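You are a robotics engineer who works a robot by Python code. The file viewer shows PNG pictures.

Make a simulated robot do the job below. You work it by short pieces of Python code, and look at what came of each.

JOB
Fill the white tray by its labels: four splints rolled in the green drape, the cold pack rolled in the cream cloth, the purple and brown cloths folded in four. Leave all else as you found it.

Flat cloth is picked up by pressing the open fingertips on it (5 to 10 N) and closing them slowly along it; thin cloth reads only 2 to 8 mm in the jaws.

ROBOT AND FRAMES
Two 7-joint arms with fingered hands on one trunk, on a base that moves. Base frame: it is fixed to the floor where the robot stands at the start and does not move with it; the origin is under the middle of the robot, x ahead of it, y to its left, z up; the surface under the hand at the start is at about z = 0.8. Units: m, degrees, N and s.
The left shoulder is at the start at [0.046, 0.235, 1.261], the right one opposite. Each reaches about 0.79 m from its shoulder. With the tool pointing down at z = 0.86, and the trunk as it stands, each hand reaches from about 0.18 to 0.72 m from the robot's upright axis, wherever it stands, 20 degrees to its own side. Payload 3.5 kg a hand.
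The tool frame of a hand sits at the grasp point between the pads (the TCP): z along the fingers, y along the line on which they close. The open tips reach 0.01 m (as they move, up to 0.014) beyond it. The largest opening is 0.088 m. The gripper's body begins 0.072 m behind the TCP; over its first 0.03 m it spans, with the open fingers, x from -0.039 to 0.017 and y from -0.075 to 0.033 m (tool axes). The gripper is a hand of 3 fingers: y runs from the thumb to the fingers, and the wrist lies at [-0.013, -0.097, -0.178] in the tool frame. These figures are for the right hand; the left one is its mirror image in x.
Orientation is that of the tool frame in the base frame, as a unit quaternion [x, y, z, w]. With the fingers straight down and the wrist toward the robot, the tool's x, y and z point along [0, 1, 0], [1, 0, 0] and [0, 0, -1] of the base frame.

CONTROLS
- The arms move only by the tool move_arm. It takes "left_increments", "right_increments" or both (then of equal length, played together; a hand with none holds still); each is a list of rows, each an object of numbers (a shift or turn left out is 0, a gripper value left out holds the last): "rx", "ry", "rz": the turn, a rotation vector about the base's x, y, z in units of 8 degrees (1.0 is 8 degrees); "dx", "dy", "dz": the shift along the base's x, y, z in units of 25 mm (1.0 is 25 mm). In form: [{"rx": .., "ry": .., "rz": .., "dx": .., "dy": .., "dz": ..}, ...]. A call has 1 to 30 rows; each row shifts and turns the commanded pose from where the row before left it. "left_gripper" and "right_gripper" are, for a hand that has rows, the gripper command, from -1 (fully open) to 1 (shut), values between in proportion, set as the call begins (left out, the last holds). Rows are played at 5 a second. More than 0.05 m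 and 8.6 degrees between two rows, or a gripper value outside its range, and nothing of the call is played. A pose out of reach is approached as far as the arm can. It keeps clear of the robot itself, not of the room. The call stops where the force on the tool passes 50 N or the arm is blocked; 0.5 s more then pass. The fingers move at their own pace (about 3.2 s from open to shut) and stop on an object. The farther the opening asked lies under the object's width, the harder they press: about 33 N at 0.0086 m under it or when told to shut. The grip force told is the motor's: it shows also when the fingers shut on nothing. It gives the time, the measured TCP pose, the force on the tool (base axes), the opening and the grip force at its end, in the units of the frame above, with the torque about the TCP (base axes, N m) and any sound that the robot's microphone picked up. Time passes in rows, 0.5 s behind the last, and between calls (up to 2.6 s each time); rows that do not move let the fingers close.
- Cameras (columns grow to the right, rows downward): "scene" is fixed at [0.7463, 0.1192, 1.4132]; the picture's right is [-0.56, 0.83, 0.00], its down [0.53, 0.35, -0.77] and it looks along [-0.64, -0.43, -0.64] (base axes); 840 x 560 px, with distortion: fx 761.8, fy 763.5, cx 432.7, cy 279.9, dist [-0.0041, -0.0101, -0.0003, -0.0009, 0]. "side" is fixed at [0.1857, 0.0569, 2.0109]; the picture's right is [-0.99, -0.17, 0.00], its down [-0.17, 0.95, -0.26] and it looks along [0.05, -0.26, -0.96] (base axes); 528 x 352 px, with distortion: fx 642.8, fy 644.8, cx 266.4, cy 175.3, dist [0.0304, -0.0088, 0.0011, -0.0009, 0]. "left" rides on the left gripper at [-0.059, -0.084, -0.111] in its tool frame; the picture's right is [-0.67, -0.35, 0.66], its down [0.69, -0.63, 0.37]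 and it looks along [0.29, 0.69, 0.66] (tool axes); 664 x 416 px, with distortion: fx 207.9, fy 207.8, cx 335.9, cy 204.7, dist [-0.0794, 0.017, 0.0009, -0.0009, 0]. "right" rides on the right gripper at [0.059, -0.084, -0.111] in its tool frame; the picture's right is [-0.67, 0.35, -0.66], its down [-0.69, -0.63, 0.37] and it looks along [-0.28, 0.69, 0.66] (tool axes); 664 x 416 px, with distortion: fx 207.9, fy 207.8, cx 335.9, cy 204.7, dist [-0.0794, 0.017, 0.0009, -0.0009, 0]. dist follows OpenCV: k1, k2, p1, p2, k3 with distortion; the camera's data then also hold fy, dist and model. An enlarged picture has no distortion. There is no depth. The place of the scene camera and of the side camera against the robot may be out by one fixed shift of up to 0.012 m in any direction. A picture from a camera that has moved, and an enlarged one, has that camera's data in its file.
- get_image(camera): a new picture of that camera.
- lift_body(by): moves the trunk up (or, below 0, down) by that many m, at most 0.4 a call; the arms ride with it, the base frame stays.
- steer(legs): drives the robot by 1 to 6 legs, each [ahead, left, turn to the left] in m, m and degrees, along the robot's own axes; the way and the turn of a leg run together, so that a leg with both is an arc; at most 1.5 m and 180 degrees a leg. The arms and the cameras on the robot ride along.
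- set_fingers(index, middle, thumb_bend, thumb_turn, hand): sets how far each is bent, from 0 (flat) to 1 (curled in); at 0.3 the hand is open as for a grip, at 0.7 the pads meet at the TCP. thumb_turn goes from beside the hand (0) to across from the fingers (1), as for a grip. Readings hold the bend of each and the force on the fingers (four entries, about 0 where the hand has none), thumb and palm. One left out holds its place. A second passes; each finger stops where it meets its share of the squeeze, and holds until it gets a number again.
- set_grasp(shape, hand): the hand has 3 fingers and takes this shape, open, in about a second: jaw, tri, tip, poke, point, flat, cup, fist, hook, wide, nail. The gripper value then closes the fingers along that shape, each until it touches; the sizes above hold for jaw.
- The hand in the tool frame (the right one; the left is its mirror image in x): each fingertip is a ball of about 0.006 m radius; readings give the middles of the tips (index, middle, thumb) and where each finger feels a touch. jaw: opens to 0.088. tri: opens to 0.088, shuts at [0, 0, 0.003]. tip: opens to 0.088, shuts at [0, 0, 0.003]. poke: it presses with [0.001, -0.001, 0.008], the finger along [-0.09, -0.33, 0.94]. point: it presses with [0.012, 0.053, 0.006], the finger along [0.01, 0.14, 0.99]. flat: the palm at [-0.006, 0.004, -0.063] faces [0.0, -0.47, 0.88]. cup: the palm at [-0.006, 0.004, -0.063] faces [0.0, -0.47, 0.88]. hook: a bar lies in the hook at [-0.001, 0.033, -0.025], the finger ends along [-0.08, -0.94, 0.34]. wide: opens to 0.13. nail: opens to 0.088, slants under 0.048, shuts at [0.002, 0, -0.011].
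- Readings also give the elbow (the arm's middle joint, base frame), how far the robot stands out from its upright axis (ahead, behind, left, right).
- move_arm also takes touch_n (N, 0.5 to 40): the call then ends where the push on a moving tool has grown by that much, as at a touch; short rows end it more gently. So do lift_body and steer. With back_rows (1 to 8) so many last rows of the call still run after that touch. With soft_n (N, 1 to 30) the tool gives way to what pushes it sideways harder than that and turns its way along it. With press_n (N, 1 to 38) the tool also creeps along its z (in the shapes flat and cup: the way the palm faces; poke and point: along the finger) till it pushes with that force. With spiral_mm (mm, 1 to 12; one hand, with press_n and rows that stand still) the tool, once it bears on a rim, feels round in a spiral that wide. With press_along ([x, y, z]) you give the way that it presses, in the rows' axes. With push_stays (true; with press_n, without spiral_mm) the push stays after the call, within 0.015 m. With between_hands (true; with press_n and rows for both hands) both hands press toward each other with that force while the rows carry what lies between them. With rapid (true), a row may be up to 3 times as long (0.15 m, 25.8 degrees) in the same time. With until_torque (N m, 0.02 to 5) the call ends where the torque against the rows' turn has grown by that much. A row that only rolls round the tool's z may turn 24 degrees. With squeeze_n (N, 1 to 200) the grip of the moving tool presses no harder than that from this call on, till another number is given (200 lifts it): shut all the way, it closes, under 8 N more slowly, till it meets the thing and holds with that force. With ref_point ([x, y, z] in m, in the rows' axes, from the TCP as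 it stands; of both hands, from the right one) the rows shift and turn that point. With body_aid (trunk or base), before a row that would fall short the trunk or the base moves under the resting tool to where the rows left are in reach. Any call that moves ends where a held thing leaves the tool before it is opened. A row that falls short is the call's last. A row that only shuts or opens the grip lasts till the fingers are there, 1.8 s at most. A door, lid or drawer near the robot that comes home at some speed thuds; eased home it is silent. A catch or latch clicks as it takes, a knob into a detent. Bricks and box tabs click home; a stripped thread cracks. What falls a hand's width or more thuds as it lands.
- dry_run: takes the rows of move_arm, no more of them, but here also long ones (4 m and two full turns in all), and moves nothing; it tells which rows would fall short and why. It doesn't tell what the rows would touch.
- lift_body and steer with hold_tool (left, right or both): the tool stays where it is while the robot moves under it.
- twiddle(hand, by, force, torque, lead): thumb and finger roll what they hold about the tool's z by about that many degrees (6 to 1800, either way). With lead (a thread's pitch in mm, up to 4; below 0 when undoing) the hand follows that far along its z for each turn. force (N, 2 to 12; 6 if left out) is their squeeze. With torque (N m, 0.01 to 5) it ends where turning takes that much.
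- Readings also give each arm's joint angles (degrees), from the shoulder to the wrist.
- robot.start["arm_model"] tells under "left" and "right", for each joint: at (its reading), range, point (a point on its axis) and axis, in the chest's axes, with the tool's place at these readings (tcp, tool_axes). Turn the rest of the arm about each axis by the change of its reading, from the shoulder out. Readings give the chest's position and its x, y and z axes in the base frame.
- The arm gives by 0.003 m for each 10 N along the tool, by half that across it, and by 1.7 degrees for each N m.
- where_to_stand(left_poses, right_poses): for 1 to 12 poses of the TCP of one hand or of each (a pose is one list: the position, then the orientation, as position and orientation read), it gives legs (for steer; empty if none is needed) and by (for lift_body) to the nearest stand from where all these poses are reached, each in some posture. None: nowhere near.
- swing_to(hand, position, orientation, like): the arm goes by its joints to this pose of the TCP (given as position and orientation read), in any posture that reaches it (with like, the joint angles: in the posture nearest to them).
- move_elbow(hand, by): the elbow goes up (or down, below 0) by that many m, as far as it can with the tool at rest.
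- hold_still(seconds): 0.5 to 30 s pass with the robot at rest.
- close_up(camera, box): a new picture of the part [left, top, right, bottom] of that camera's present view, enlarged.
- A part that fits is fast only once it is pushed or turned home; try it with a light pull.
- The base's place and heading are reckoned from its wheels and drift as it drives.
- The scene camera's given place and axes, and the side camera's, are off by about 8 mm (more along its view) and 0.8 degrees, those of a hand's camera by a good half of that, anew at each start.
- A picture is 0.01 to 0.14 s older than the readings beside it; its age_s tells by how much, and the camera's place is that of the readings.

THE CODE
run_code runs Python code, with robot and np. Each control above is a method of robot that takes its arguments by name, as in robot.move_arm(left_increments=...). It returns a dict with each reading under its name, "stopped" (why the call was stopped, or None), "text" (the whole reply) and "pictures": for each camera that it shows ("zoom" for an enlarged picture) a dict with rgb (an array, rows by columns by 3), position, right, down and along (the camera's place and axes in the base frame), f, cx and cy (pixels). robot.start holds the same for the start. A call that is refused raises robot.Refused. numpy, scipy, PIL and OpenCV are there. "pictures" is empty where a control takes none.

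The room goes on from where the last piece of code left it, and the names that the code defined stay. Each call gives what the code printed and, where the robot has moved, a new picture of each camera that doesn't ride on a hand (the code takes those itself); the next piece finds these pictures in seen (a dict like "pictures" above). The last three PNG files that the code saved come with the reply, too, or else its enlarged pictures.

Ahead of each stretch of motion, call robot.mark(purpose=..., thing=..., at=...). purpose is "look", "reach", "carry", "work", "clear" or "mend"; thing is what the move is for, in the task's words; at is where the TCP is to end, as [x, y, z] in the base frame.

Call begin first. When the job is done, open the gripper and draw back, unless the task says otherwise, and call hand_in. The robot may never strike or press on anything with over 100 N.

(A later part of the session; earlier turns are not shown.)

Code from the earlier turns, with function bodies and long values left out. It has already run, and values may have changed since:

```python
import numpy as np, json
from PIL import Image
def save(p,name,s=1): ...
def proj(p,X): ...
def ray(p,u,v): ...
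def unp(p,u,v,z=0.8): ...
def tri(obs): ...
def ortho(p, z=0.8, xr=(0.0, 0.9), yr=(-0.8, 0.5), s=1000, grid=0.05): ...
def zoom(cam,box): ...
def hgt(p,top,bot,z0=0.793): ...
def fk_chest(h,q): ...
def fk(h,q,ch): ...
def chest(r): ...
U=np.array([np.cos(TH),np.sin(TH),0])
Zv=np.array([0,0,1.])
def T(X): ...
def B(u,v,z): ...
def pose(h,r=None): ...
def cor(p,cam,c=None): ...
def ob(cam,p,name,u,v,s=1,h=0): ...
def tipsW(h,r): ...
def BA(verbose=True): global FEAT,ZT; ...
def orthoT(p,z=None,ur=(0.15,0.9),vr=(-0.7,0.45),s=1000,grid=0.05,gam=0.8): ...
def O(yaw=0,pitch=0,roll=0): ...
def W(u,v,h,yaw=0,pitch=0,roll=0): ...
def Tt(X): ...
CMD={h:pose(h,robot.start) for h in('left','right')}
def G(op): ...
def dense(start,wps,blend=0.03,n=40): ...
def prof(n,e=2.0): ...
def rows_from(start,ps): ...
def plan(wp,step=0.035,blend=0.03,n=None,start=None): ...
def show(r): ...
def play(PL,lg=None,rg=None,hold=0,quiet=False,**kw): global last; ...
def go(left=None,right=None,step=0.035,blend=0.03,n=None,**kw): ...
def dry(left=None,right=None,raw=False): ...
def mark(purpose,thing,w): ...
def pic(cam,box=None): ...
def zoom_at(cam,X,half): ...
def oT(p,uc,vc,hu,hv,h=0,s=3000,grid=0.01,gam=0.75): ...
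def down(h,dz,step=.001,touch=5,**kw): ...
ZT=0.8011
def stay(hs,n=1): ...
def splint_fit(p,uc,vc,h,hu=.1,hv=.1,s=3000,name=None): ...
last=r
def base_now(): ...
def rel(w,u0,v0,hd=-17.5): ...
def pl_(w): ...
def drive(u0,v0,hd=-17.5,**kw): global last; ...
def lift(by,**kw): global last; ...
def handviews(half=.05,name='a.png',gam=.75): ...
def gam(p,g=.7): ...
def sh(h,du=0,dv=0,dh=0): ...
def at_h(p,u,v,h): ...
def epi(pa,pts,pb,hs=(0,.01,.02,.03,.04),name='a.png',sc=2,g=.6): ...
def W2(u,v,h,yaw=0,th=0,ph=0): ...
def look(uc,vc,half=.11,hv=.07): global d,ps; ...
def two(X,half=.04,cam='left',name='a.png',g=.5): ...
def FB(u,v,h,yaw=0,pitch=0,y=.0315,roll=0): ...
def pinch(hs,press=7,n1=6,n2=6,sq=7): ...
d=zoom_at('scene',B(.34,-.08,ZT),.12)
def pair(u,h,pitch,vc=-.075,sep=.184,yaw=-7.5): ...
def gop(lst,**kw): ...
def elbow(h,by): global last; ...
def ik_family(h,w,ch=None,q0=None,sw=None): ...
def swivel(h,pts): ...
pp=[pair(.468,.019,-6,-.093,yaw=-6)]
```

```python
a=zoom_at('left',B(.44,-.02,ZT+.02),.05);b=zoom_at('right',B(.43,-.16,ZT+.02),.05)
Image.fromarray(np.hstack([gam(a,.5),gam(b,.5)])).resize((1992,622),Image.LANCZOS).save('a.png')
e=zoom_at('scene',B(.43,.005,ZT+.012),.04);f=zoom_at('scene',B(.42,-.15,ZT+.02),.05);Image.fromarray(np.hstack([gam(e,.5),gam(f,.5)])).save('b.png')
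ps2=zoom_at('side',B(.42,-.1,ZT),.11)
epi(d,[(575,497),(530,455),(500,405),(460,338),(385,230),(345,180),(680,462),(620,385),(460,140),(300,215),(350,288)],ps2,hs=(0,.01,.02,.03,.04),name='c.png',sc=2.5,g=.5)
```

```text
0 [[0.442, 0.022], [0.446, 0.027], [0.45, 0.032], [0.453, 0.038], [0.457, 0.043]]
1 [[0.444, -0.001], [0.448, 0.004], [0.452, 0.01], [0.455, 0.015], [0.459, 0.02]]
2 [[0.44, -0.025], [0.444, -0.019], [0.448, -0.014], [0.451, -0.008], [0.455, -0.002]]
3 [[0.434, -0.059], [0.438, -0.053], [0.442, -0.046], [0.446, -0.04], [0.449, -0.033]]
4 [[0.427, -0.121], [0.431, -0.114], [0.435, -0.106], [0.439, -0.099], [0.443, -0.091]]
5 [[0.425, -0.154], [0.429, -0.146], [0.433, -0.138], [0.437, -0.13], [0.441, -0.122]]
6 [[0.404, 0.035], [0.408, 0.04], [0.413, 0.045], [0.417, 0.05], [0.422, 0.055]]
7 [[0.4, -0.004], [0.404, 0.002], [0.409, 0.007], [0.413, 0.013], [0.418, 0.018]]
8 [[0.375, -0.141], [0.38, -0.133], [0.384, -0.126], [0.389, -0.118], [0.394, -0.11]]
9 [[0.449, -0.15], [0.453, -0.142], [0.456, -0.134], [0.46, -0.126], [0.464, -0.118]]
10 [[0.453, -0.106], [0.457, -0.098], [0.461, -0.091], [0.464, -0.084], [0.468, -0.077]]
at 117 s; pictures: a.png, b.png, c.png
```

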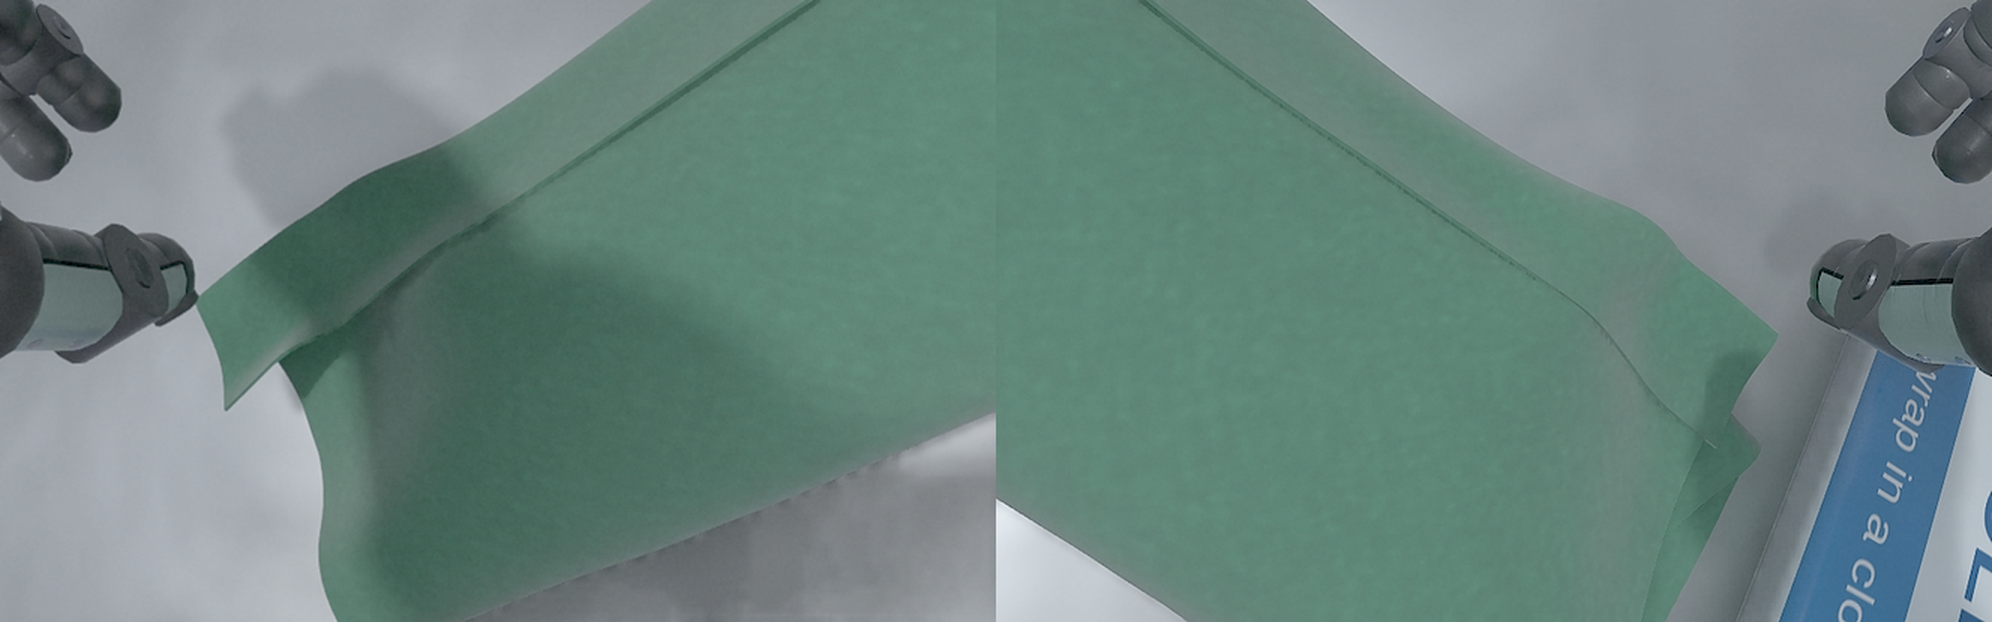

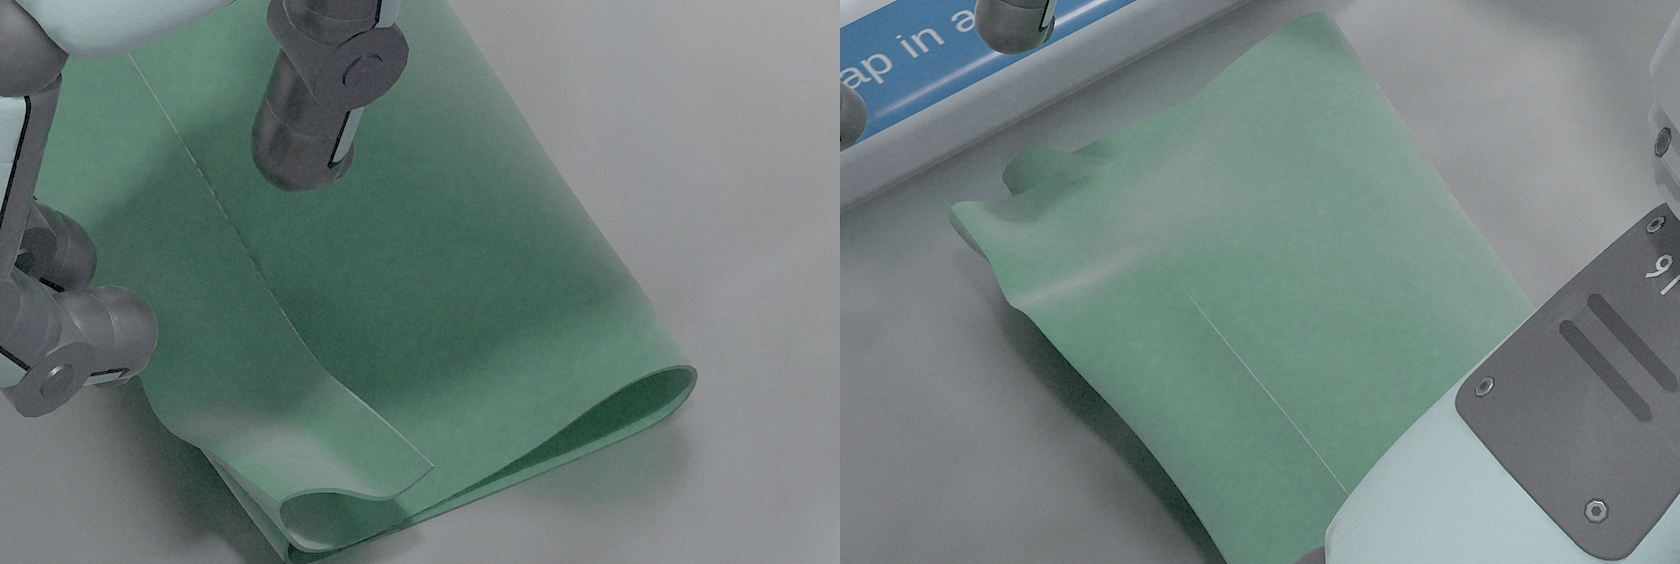

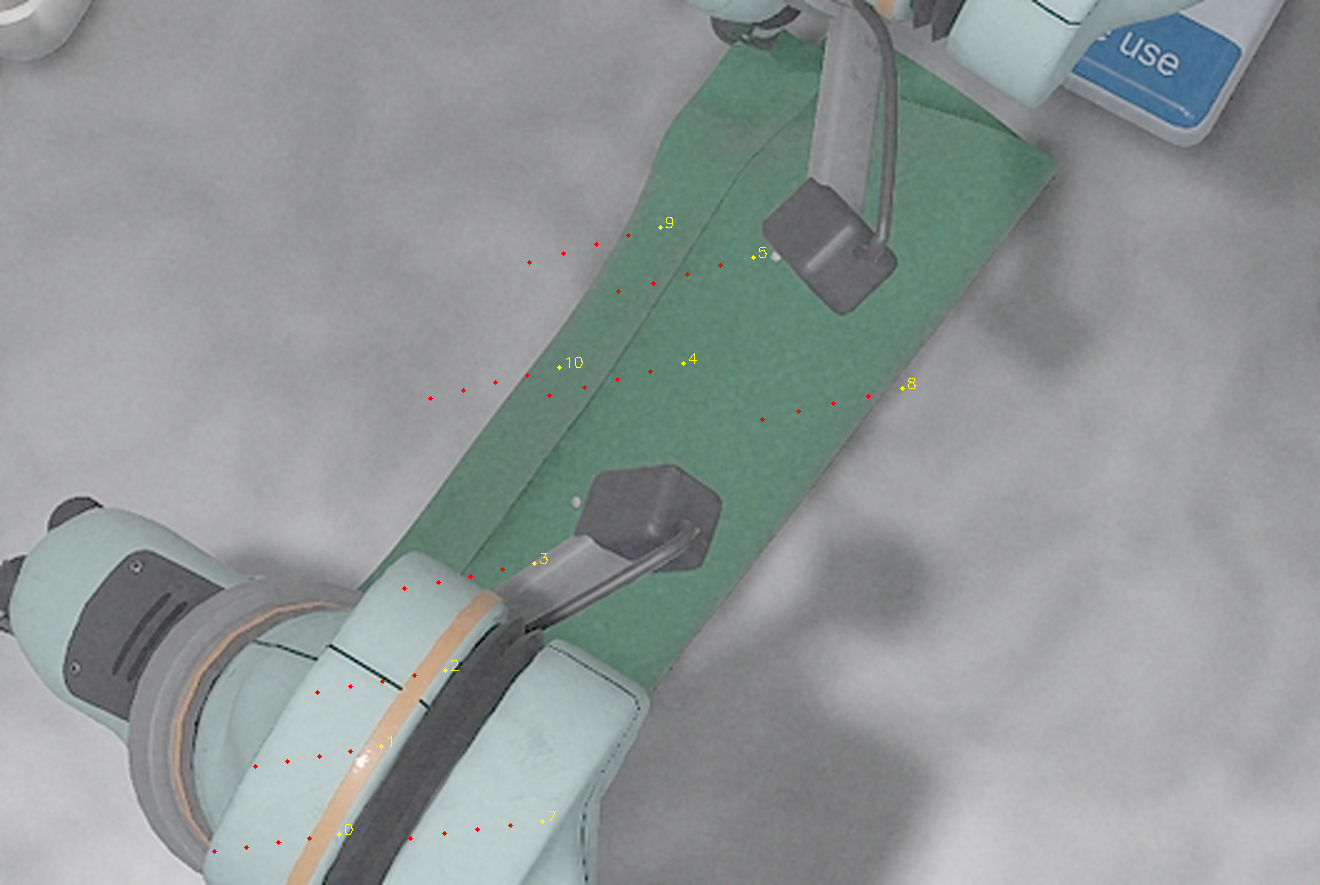

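```python
def on_tool_plane(p,u,v,h,x):
    P_,Rq=pose(h);o=Rq.inv().apply(p['position']-P_);dd=Rq.inv().apply(ray(p,u,v));t=(x-o[0])/dd[0];return (o+t*dd).round(4)
g=zoom_at('scene',CMD['left'][0]+Zv*.025,.05);Image.fromarray(gam(g,.5)).save('a.png')
for t in tipsW('left',last): print(proj(g,t).round(0))
print(on_tool_plane(e,362,72,'left',.008),on_tool_plane(e,297,148,'left',0),on_tool_plane(e,55,377,'left',.016),on_tool_plane(e,115,330,'left',.009),last['left_fingertips'])
print(on_tool_plane(a,140/1.5,265/1.5,'left',-.008))
print(tri([(e,433,465),(a,226/1.5,410/1.5)]),Tt(tri([(e,433,465),(a,226/1.5,410/1.5)])[0]))
epi(e,[(433,465),(380,415),(325,370),(280,315),(220,205),(285,510),(340,535),(470,495),(560,440)],a,hs=(0,.005,.01,.015,.02,.025),name='c.png',sc=2,g=.5)
```

```text
[332. 411.]
[374. 462.]
[510. 331.]
[ 0.008  -0.026  -0.0134] [ 0.     -0.0203  0.0072] [ 0.016   0.0275 -0.0033] [0.009  0.0146 0.0066] [[-0.0048, 0.0185, 0.0027], [0.0088, 0.0182, 0.0029], [0.0002, -0.0177, 0.0036]]
[-0.008  -0.0247 -0.0144]
(array([ 0.44045754, -0.10480923,  0.8229152 ]), array([0.0017, 0.0017])) [0.45158856 0.0324898  0.0218152 ]
0 [[0.442, 0.023], [0.444, 0.025], [0.446, 0.028], [0.448, 0.03], [0.45, 0.033], [0.451, 0.035]]
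1 [[0.443, 0.012], [0.445, 0.014], [0.447, 0.017], [0.449, 0.019], [0.45, 0.022], [0.452, 0.025]]
2 [[0.445, 0.001], [0.446, 0.003], [0.448, 0.006], [0.45, 0.009], [0.452, 0.012], [0.454, 0.014]]
3 [[0.444, -0.011], [0.446, -0.008], [0.448, -0.005], [0.45, -0.002], [0.452, 0.001], [0.453, 0.003]]
4 [[0.44, -0.031], [0.442, -0.028], [0.443, -0.025], [0.445, -0.022], [0.447, -0.019], [0.449, -0.016]]
5 [[0.463, 0.015], [0.464, 0.018], [0.466, 0.02], [0.468, 0.023], [0.469, 0.025], [0.471, 0.028]]
6 [[0.459, 0.023], [0.461, 0.025], [0.462, 0.028], [0.464, 0.031], [0.466, 0.033], [0.468, 0.036]]
7 [[0.441, 0.03], [0.443, 0.032], [0.445, 0.034], [0.447, 0.037], [0.449, 0.039], [0.45, 0.042]]
8 [[0.426, 0.031], [0.428, 0.033], [0.43, 0.036], [0.432, 0.038], [0.434, 0.041], [0.436, 0.043]]
at 117 s; pictures: a.png, c.png
```

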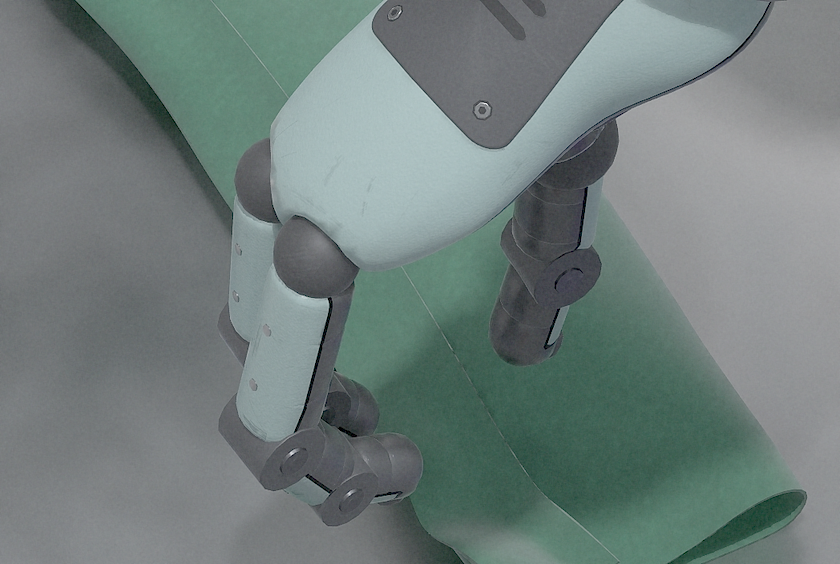

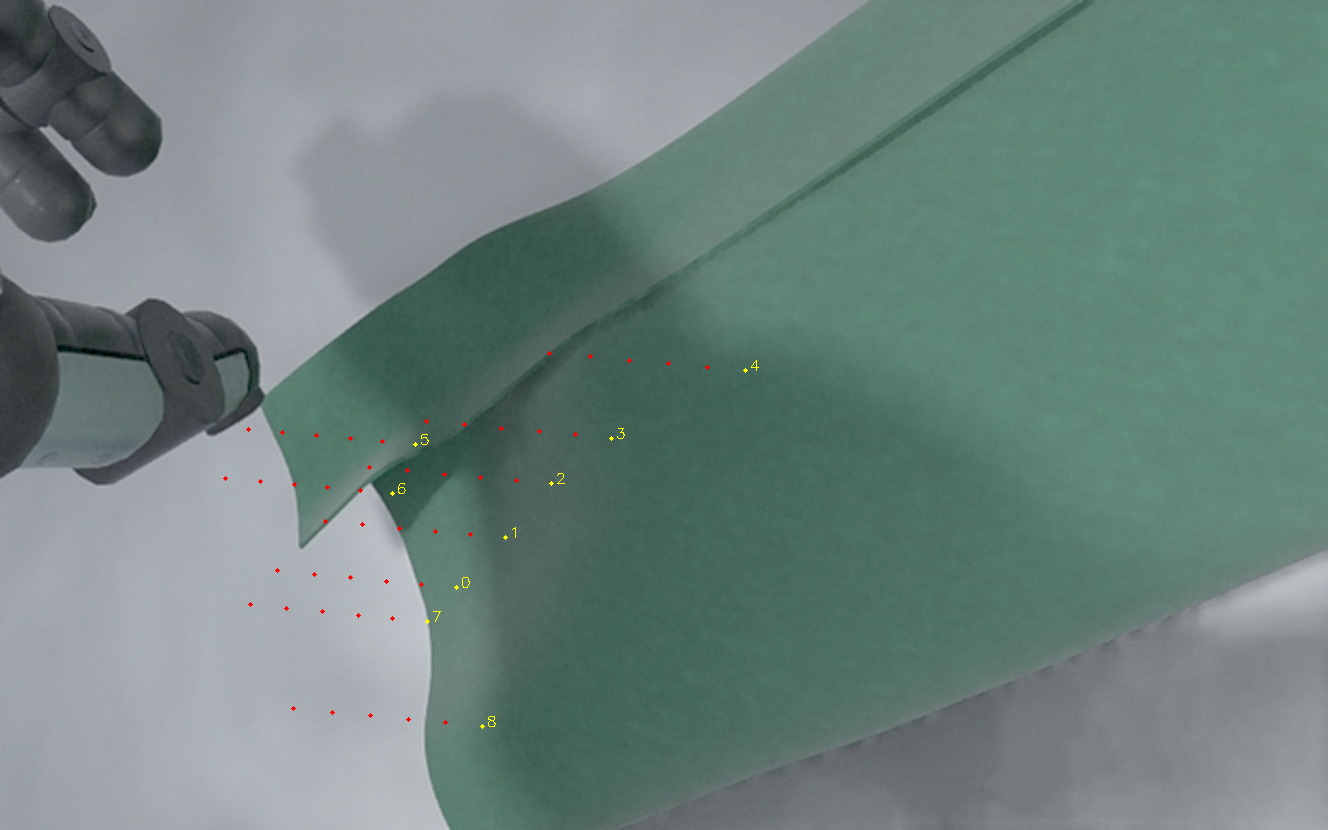

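```python
def TB(u,v,h,yaw=0,pitch=0,y=-.0265,roll=0): return FB(u,v,h,yaw,pitch,y,roll)
mark('work','green drape',TB(.484,0,.015,-5))
go(left=[TB(.438,.015,.045,-5),TB(.438,.015,.014,-5)],lg=G(.04),step=.018,quiet=True)
go(left=[TB(.452,.013,.015,-5),TB(.468,.010,.024,-5),TB(.482,.004,.018,-5)],step=.009,blend=.006)
two(B(.45,-.04,ZT+.02),.07);
```

```text
t=119.9 stopped=None
 l uvh=[0.5086 0.0011 0.0209] ypr=[-5.3  0.1  0.1] F=[-1.7 -0.9  2.1] op=0.0362 gf=0.0 ff=[0.1, 0.0, 0.0, 0.0, 0.0, 0.1] q=[ 53  32 -50  90  50 -85  79]
 r uvh=[ 0.4584 -0.1931  0.0756] ypr=[-5.9  0.3 -0. ] F=[-0.7 -0.2 -0.1] op=0.0219 gf=0.1 ff=[0.0, 0.1, 0.1, 0.1, 0.1, 0.0] q=[  42   20  -32  106   49 -119   90]
at 120 s; pictures: scene, side, a.png
```

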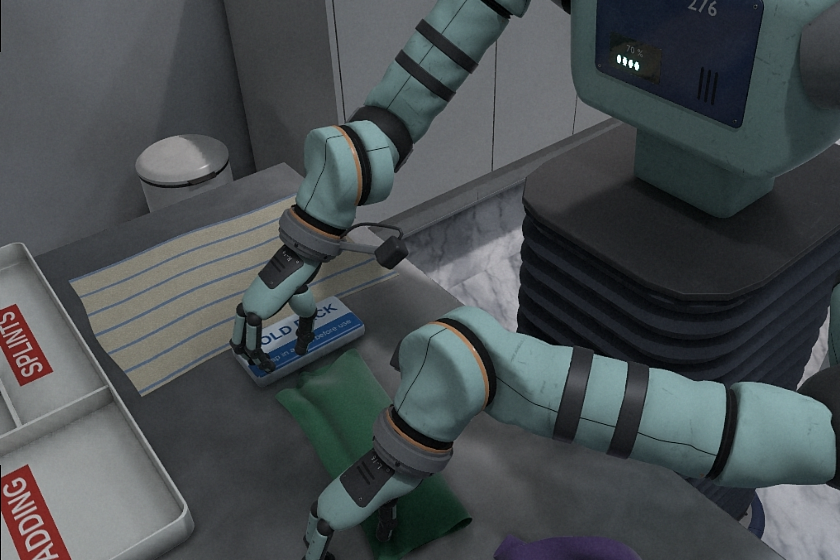

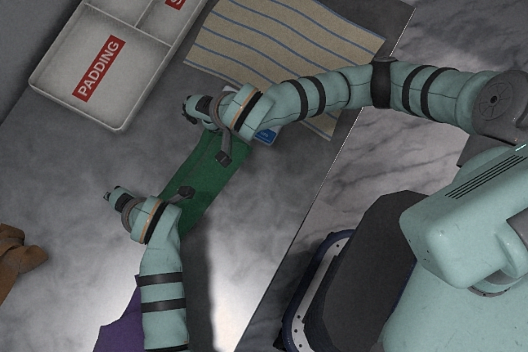

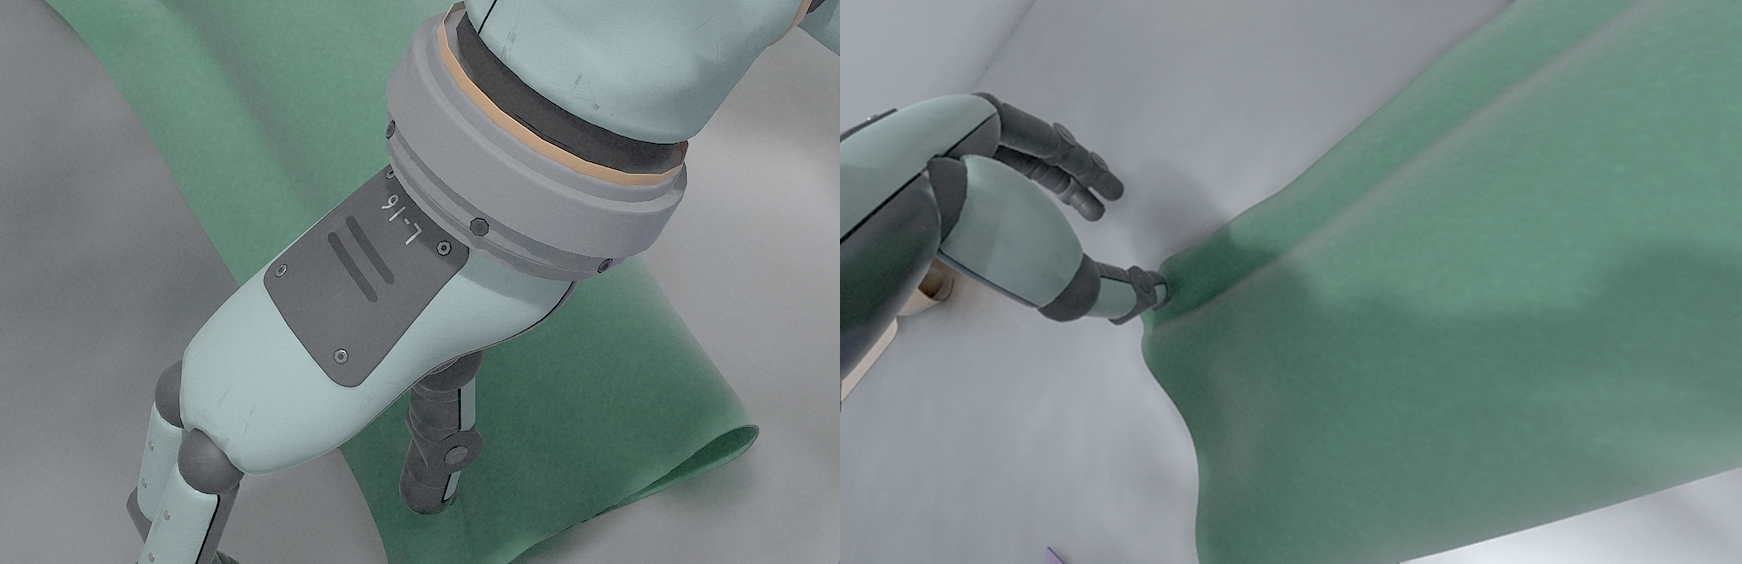

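```python
wr=W(.416,-.088,.055,-6,3)
mark('reach','splint roll',W(.416,-.088,.013,-6,3))
go(left=[W(.51,.005,.06,-5),W(.46,.13,.13,0)],right=[W(.44,-.17,.075,-6),wr],rg=-1)
ps=zoom_at('side',B(.42,-.09,ZT),.15);Image.fromarray(oT(ps,.42,-.09,.08,.16,0.008,s=3500,grid=.01,gam=.55)).save('a.png')
pr=pic('right');Image.fromarray(np.vstack([oT(pr,.42,-.09,.08,.16,0.008,s=3500,gam=.55)])).save('b.png')
e=zoom_at('scene',B(.43,-.08,ZT+.01),.095);Image.fromarray(gam(e,.55)).resize((1260,846),Image.LANCZOS).save('c.png')
```

```text
t=122.0 stopped=None
 l uvh=[0.46   0.1311 0.1302] ypr=[0.1 0.2 0. ] F=[-1.3 -1.9  0.7] op=0.0362 gf=0.1 ff=[0.1, 0.0, 0.0, 0.1, 0.0, 0.1] q=[ 48  58 -37 115  71 -98  85]
 r uvh=[ 0.416  -0.0867  0.0549] ypr=[-6.1  3.1 -0. ] F=[-0.3 -1.1  0. ] op=0.0813 gf=0.1 ff=[0.1, 0.0, 0.1, 0.1, 0.2, 0.1] q=[  44    9  -46  102   40 -123  105]
at 123 s; pictures: scene, side, a.png, b.png, c.png
```

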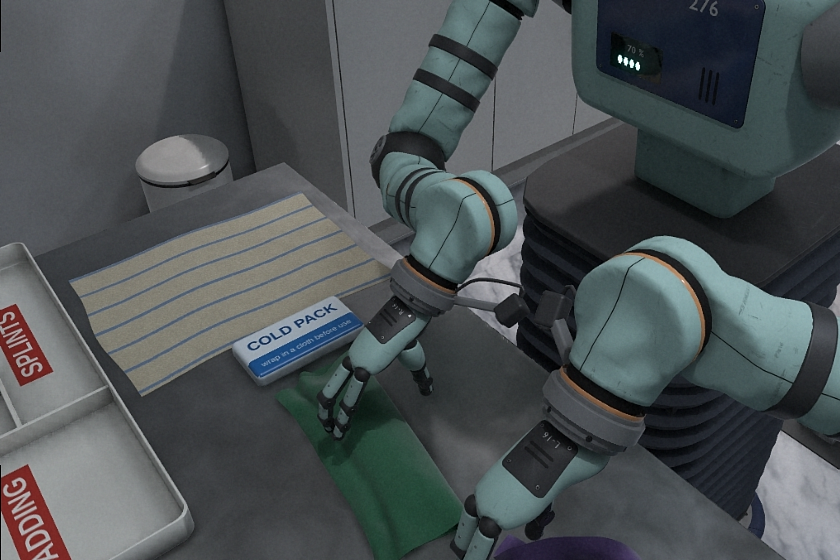

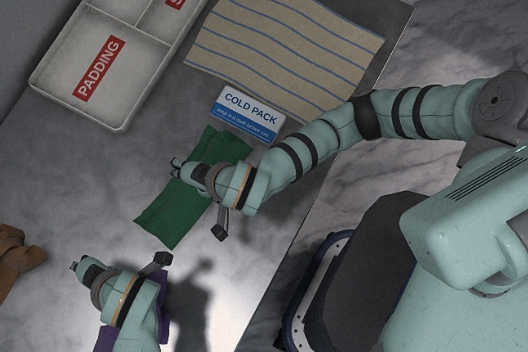

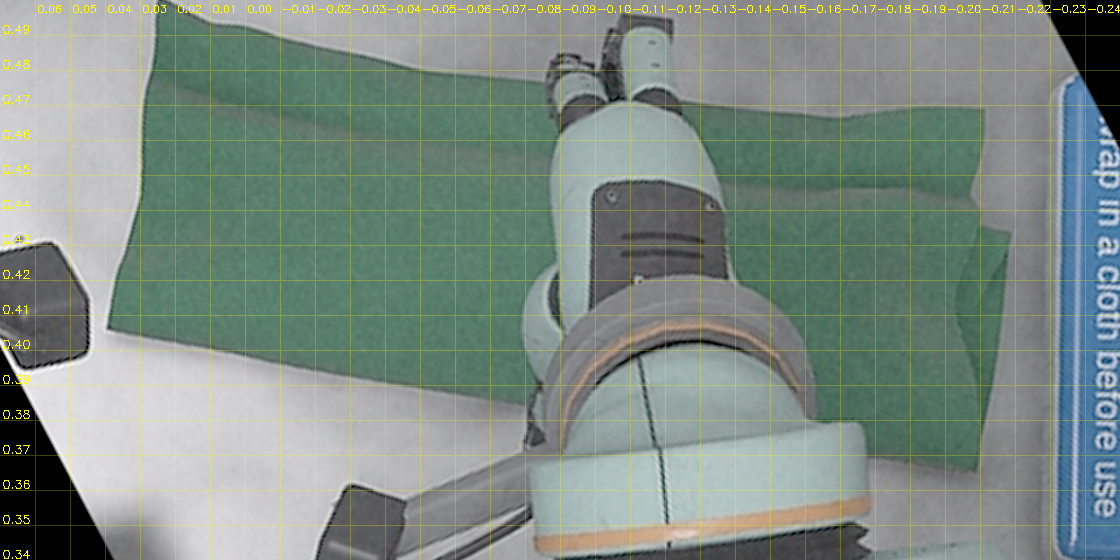

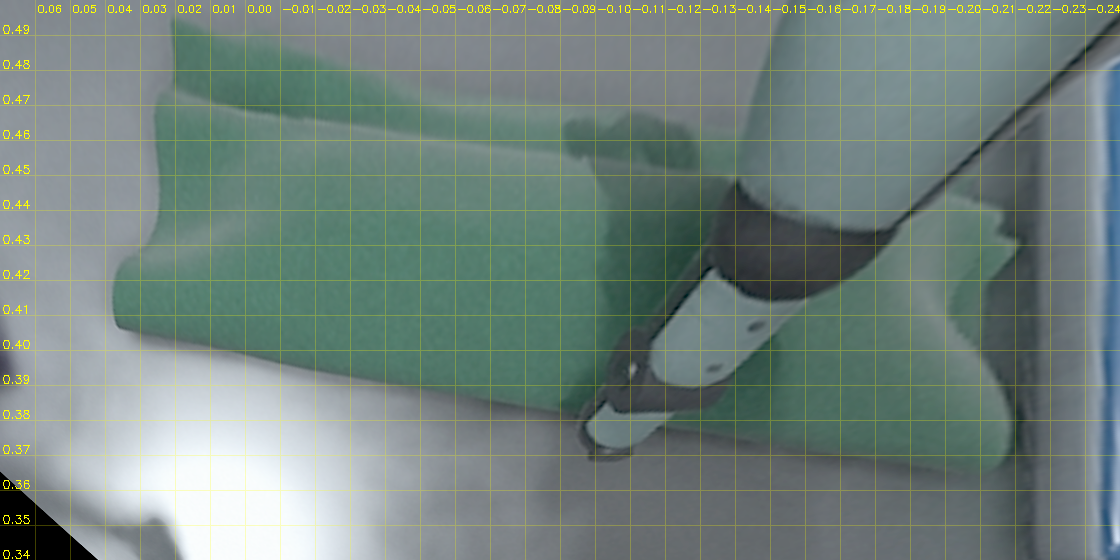

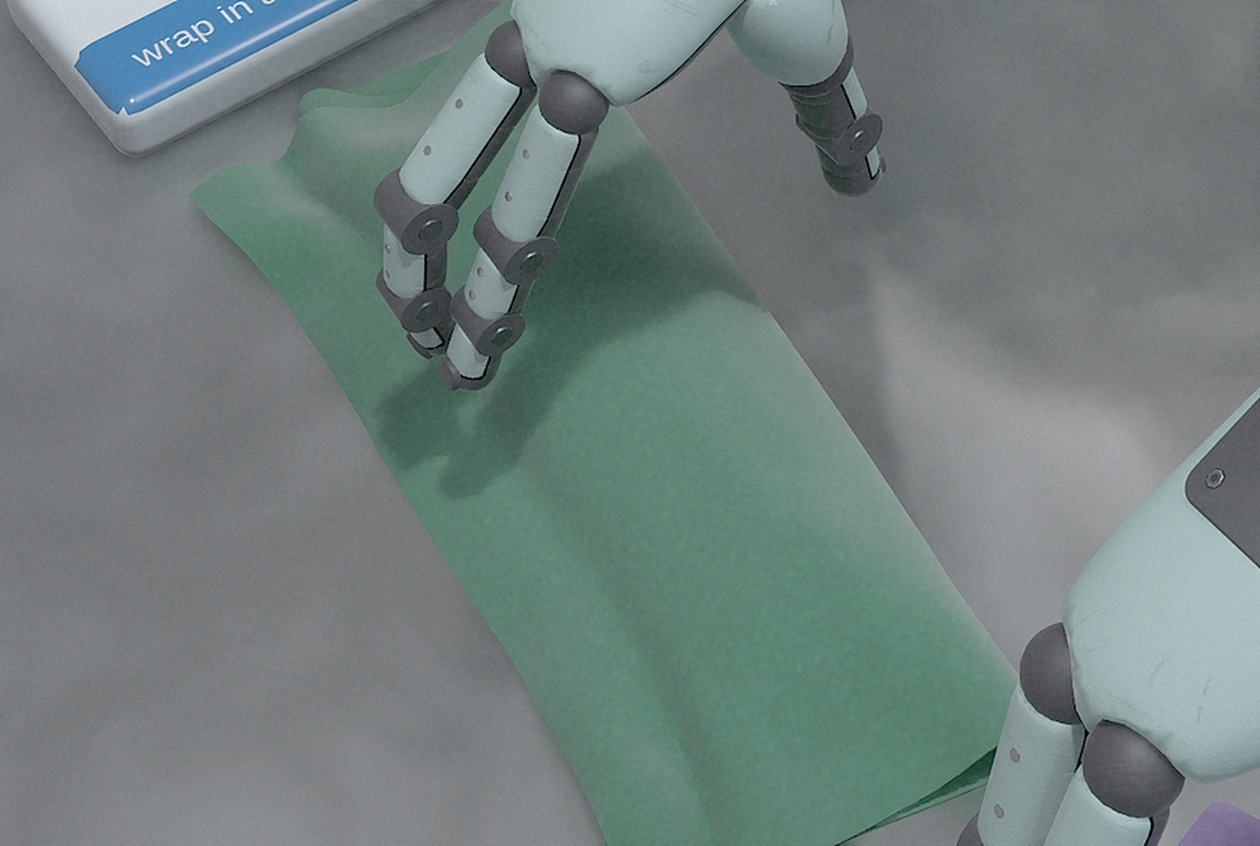

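```python
wr=W(.4125,-.089,.0125,-8,3)
mark('reach','splint roll',wr)
go(right=wr,step=.015,quiet=True)
play(stay(['right'],5),rg=1,squeeze_n=8)
print(last['right_fingertips'])
two(B(.42,-.07,ZT+.012),.07,'right');
```

```text
t=127.8 stopped=None
 l uvh=[0.4595 0.1313 0.1306] ypr=[0.1 0.2 0. ] F=[-1.1 -1.6  0.8] op=0.0362 gf=0.0 ff=[0.0, 0.0, 0.1, 0.0, 0.0, 0.0] q=[ 48  57 -37 115  71 -98  85]
 r uvh=[ 0.4121 -0.0883  0.018 ] ypr=[-7.6  3.6  0.1] F=[-1.6 -0.5 11.4] op=0.0402 gf=7.9 ff=[0.0, 0.0, 0.1, 0.1, 5.3, 0.1] q=[  42   10  -50   98   35 -116  106]
[[0.0049, 0.0254, 0.0025], [-0.0086, 0.0275, 0.0028], [0.0006, -0.0264, 0.0037]]
at 128 s; pictures: scene, side, a.png
```

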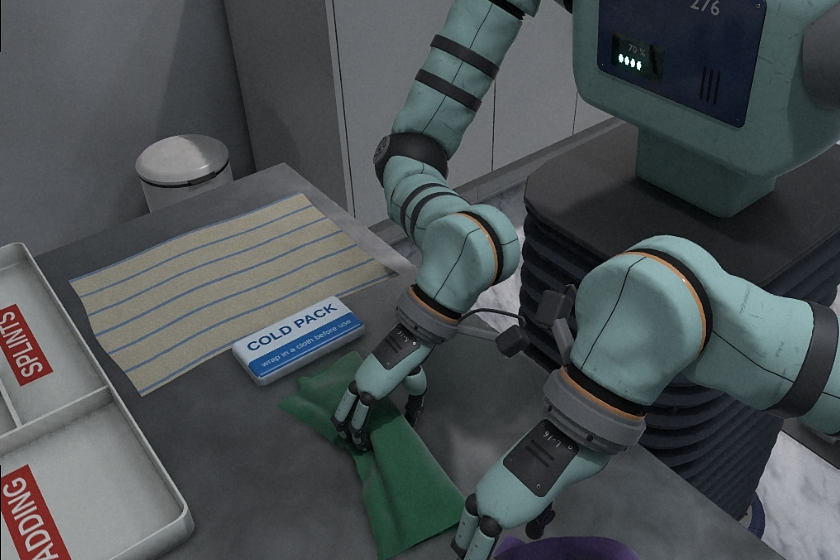

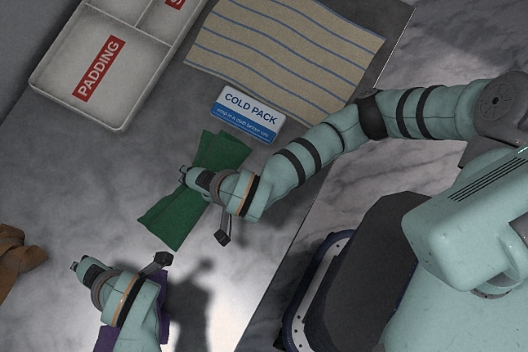

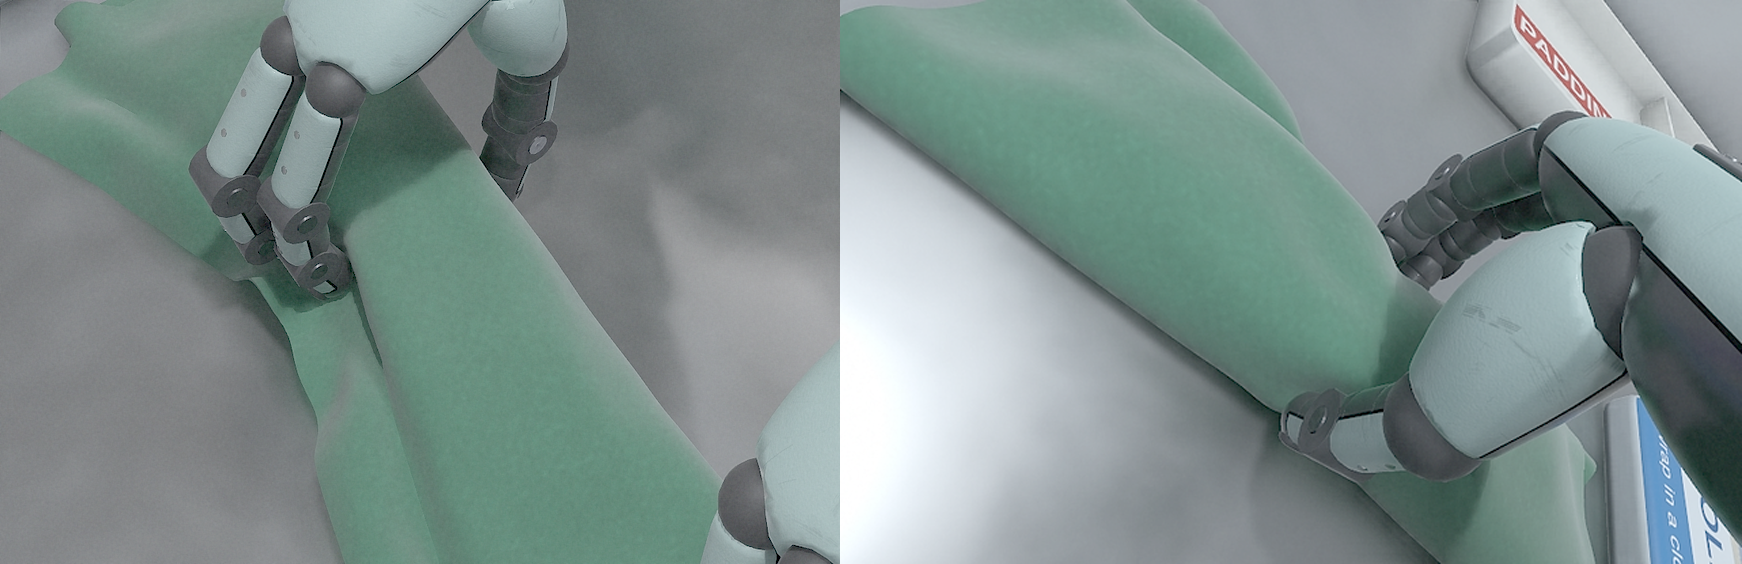

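```python
print(last['text'][last['text'].find('right_position'):][:900])
print(Tt(tipsW('right',last)).round(4))
a=zoom_at('left',B(.42,-.06,ZT+.012),.07);Image.fromarray(gam(a,.55)).resize((1328,830),Image.LANCZOS).save('a.png')
ps=zoom_at('side',B(.42,-.09,ZT),.15);Image.fromarray(oT(ps,.42,-.09,.08,.16,0.008,s=3500,grid=.01,gam=.55)).save('b.png')
e=zoom_at('scene',CMD['right'][0]+U*.015,.035);Image.fromarray(gam(e,.5)).save('c.png')
```

```text
right_position: [0.3665, -0.2081, 0.8191]
right_orientation: [0.843, 0.536, 0.018, 0.026]
right_contact_force: [-1.7, 0.0, 11.4]
right_mean force: [-0.74, -0.76, 4.22]
right_moment: [-0.1, -0.25, 0.03]
right_opening: 0.0402
right_grasp_force: 7.9
right_shape: jaw
right_bend: [0.53, 0.51, 0.53, 1.0]
right_finger forces: [0.0, 0.0, 0.1, 0.1, 5.3, 0.1]
right_fingertips: [[0.0049, 0.0254, 0.0025], [-0.0086, 0.0275, 0.0028], [0.0006, -0.0264, 0.0037]]
right_touch: [-, -, [0.0002, -0.0209, 0.0027]]
right_joint angles: [42.0, 10.4, -49.6, 98.5, 34.6, -116.0, 105.5]
right_elbow: [0.069, -0.377, 0.923]
right joints allow a turn about the tool's z of: [40.0, -310.0]
trunk travel left (down, up): [-0.24, 0.215]
robot x, y, heading: [-0.0876, -0.0674, -17.8]
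stands out: [0.58, 0.26, 0.53, 0.31]
chest position: [-0.0798, -0.07, 1.1636]
chest axes: [[0.9446, -0.304, -0.1236], [0.3063, 0.9519, -0.001],
[[ 0.438  -0.0868  0.0171]
 [ 0.4384 -0.1004  0.0169]
 [ 0.3863 -0.0842  0.0126]]
at 132 s; pictures: a.png, b.png, c.png
```

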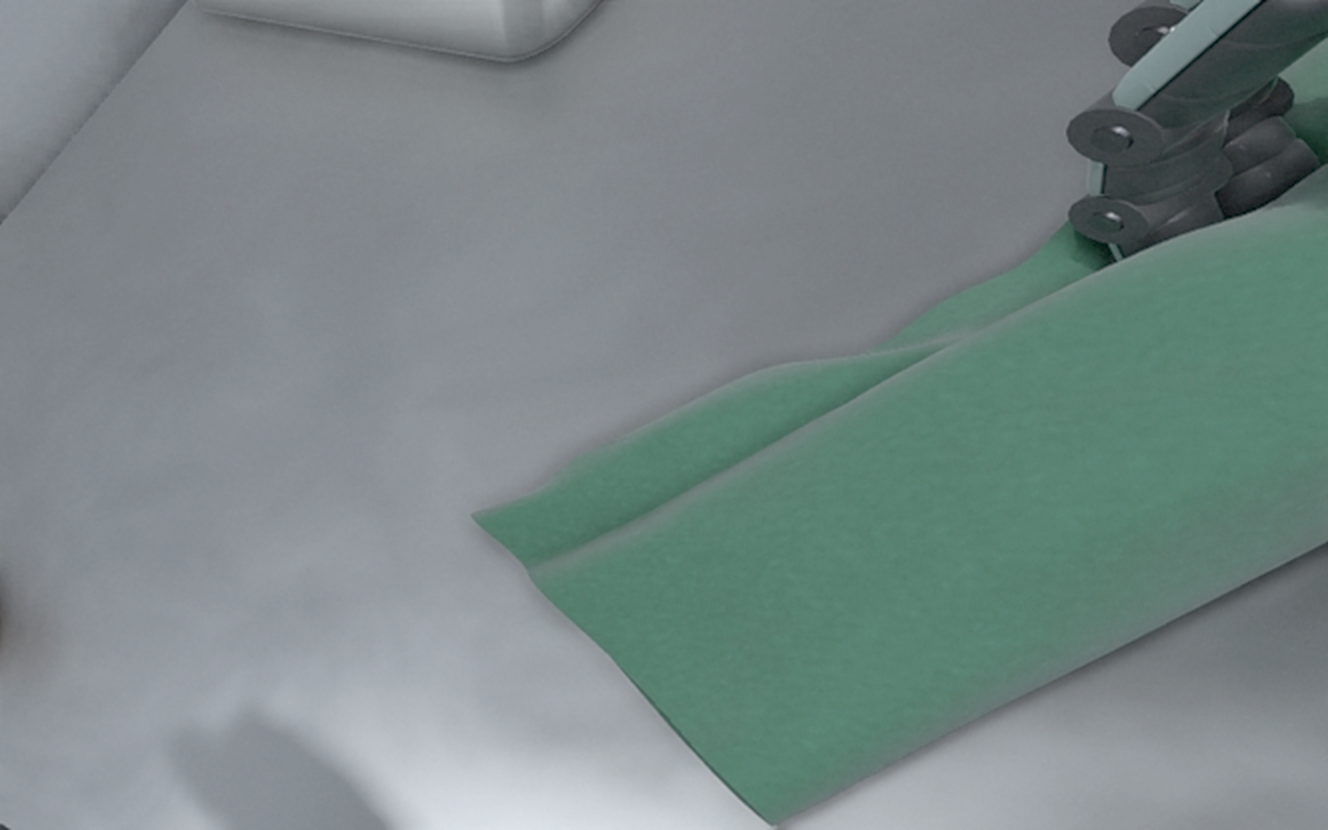

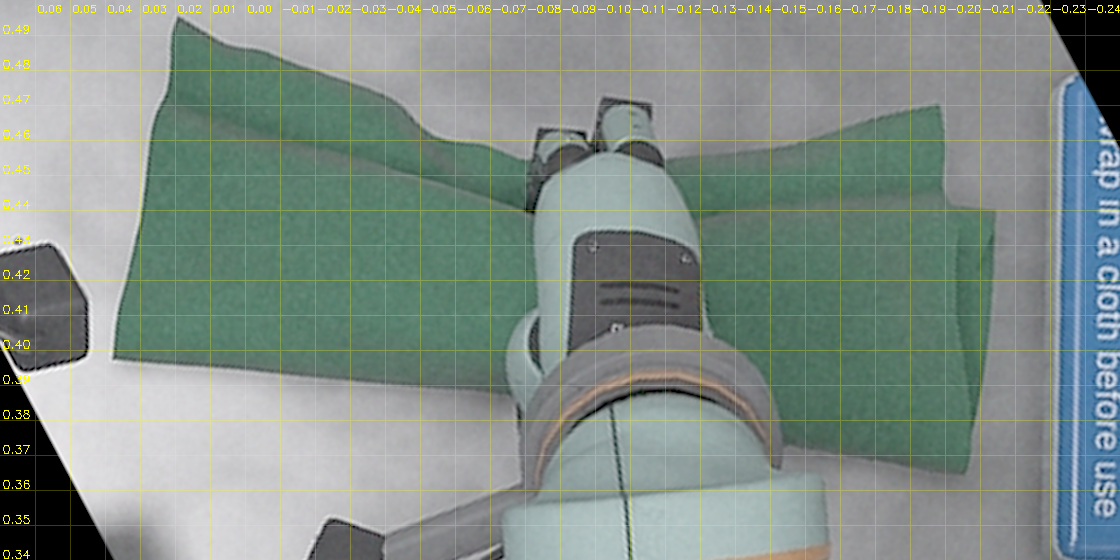

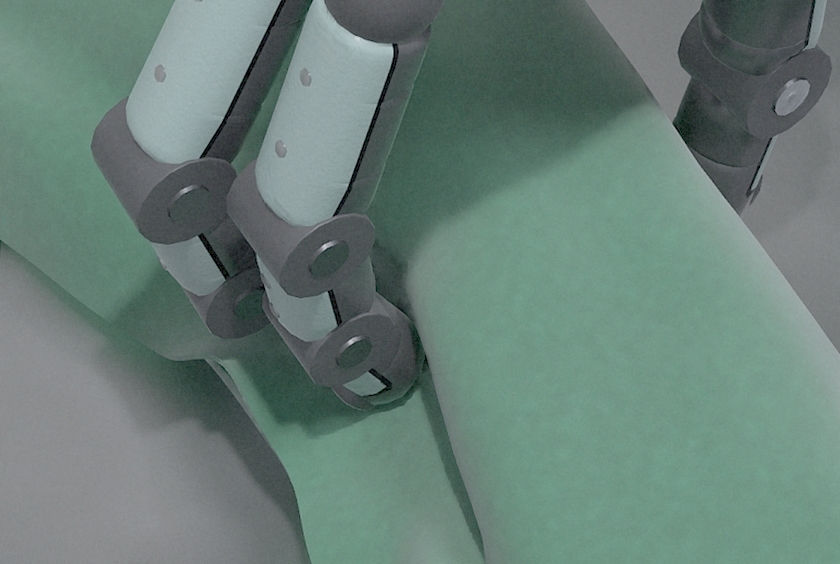

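```python
mark('carry','splint roll',W(.412,-.089,.045,-8,3))
go(right=W(.412,-.089,.048,-8,3),step=.008)
print(last['right_fingertips'],last.get('right_touch'))
two(B(.42,-.07,ZT+.04),.09,'right');
a=zoom_at('left',B(.42,-.03,ZT+.03),.07);Image.fromarray(gam(a,.55)).resize((1328,830),Image.LANCZOS).save('b.png')
```

```text
t=133.1 stopped=stopped in row 6 (right hand): the held thing left the tool; the commanded pose is now the measured one
 l uvh=[0.4601 0.1313 0.1307] ypr=[0.1 0.2 0. ] F=[-1.6 -1.9  1.1] op=0.0362 gf=0.0 ff=[0.0, 0.0, 0.0, 0.0, 0.1, 0.0] q=[ 48  58 -37 115  72 -98  85]
 r uvh=[ 0.4123 -0.0901  0.043 ] ypr=[-7.9  2.1 -0.1] F=[ 0.5  1.2 -1.2] op=0.0167 gf=0.3 ff=[0.1, 0.1, 0.1, 0.0, 0.0, 0.0] q=[  42    9  -46  101   39 -124  106]
[[0.005, 0.0119, 0.002], [-0.0092, 0.0148, 0.0035], [0.0017, -0.0086, 0.0014]] None
at 134 s; pictures: scene, side, a.png, b.png
```

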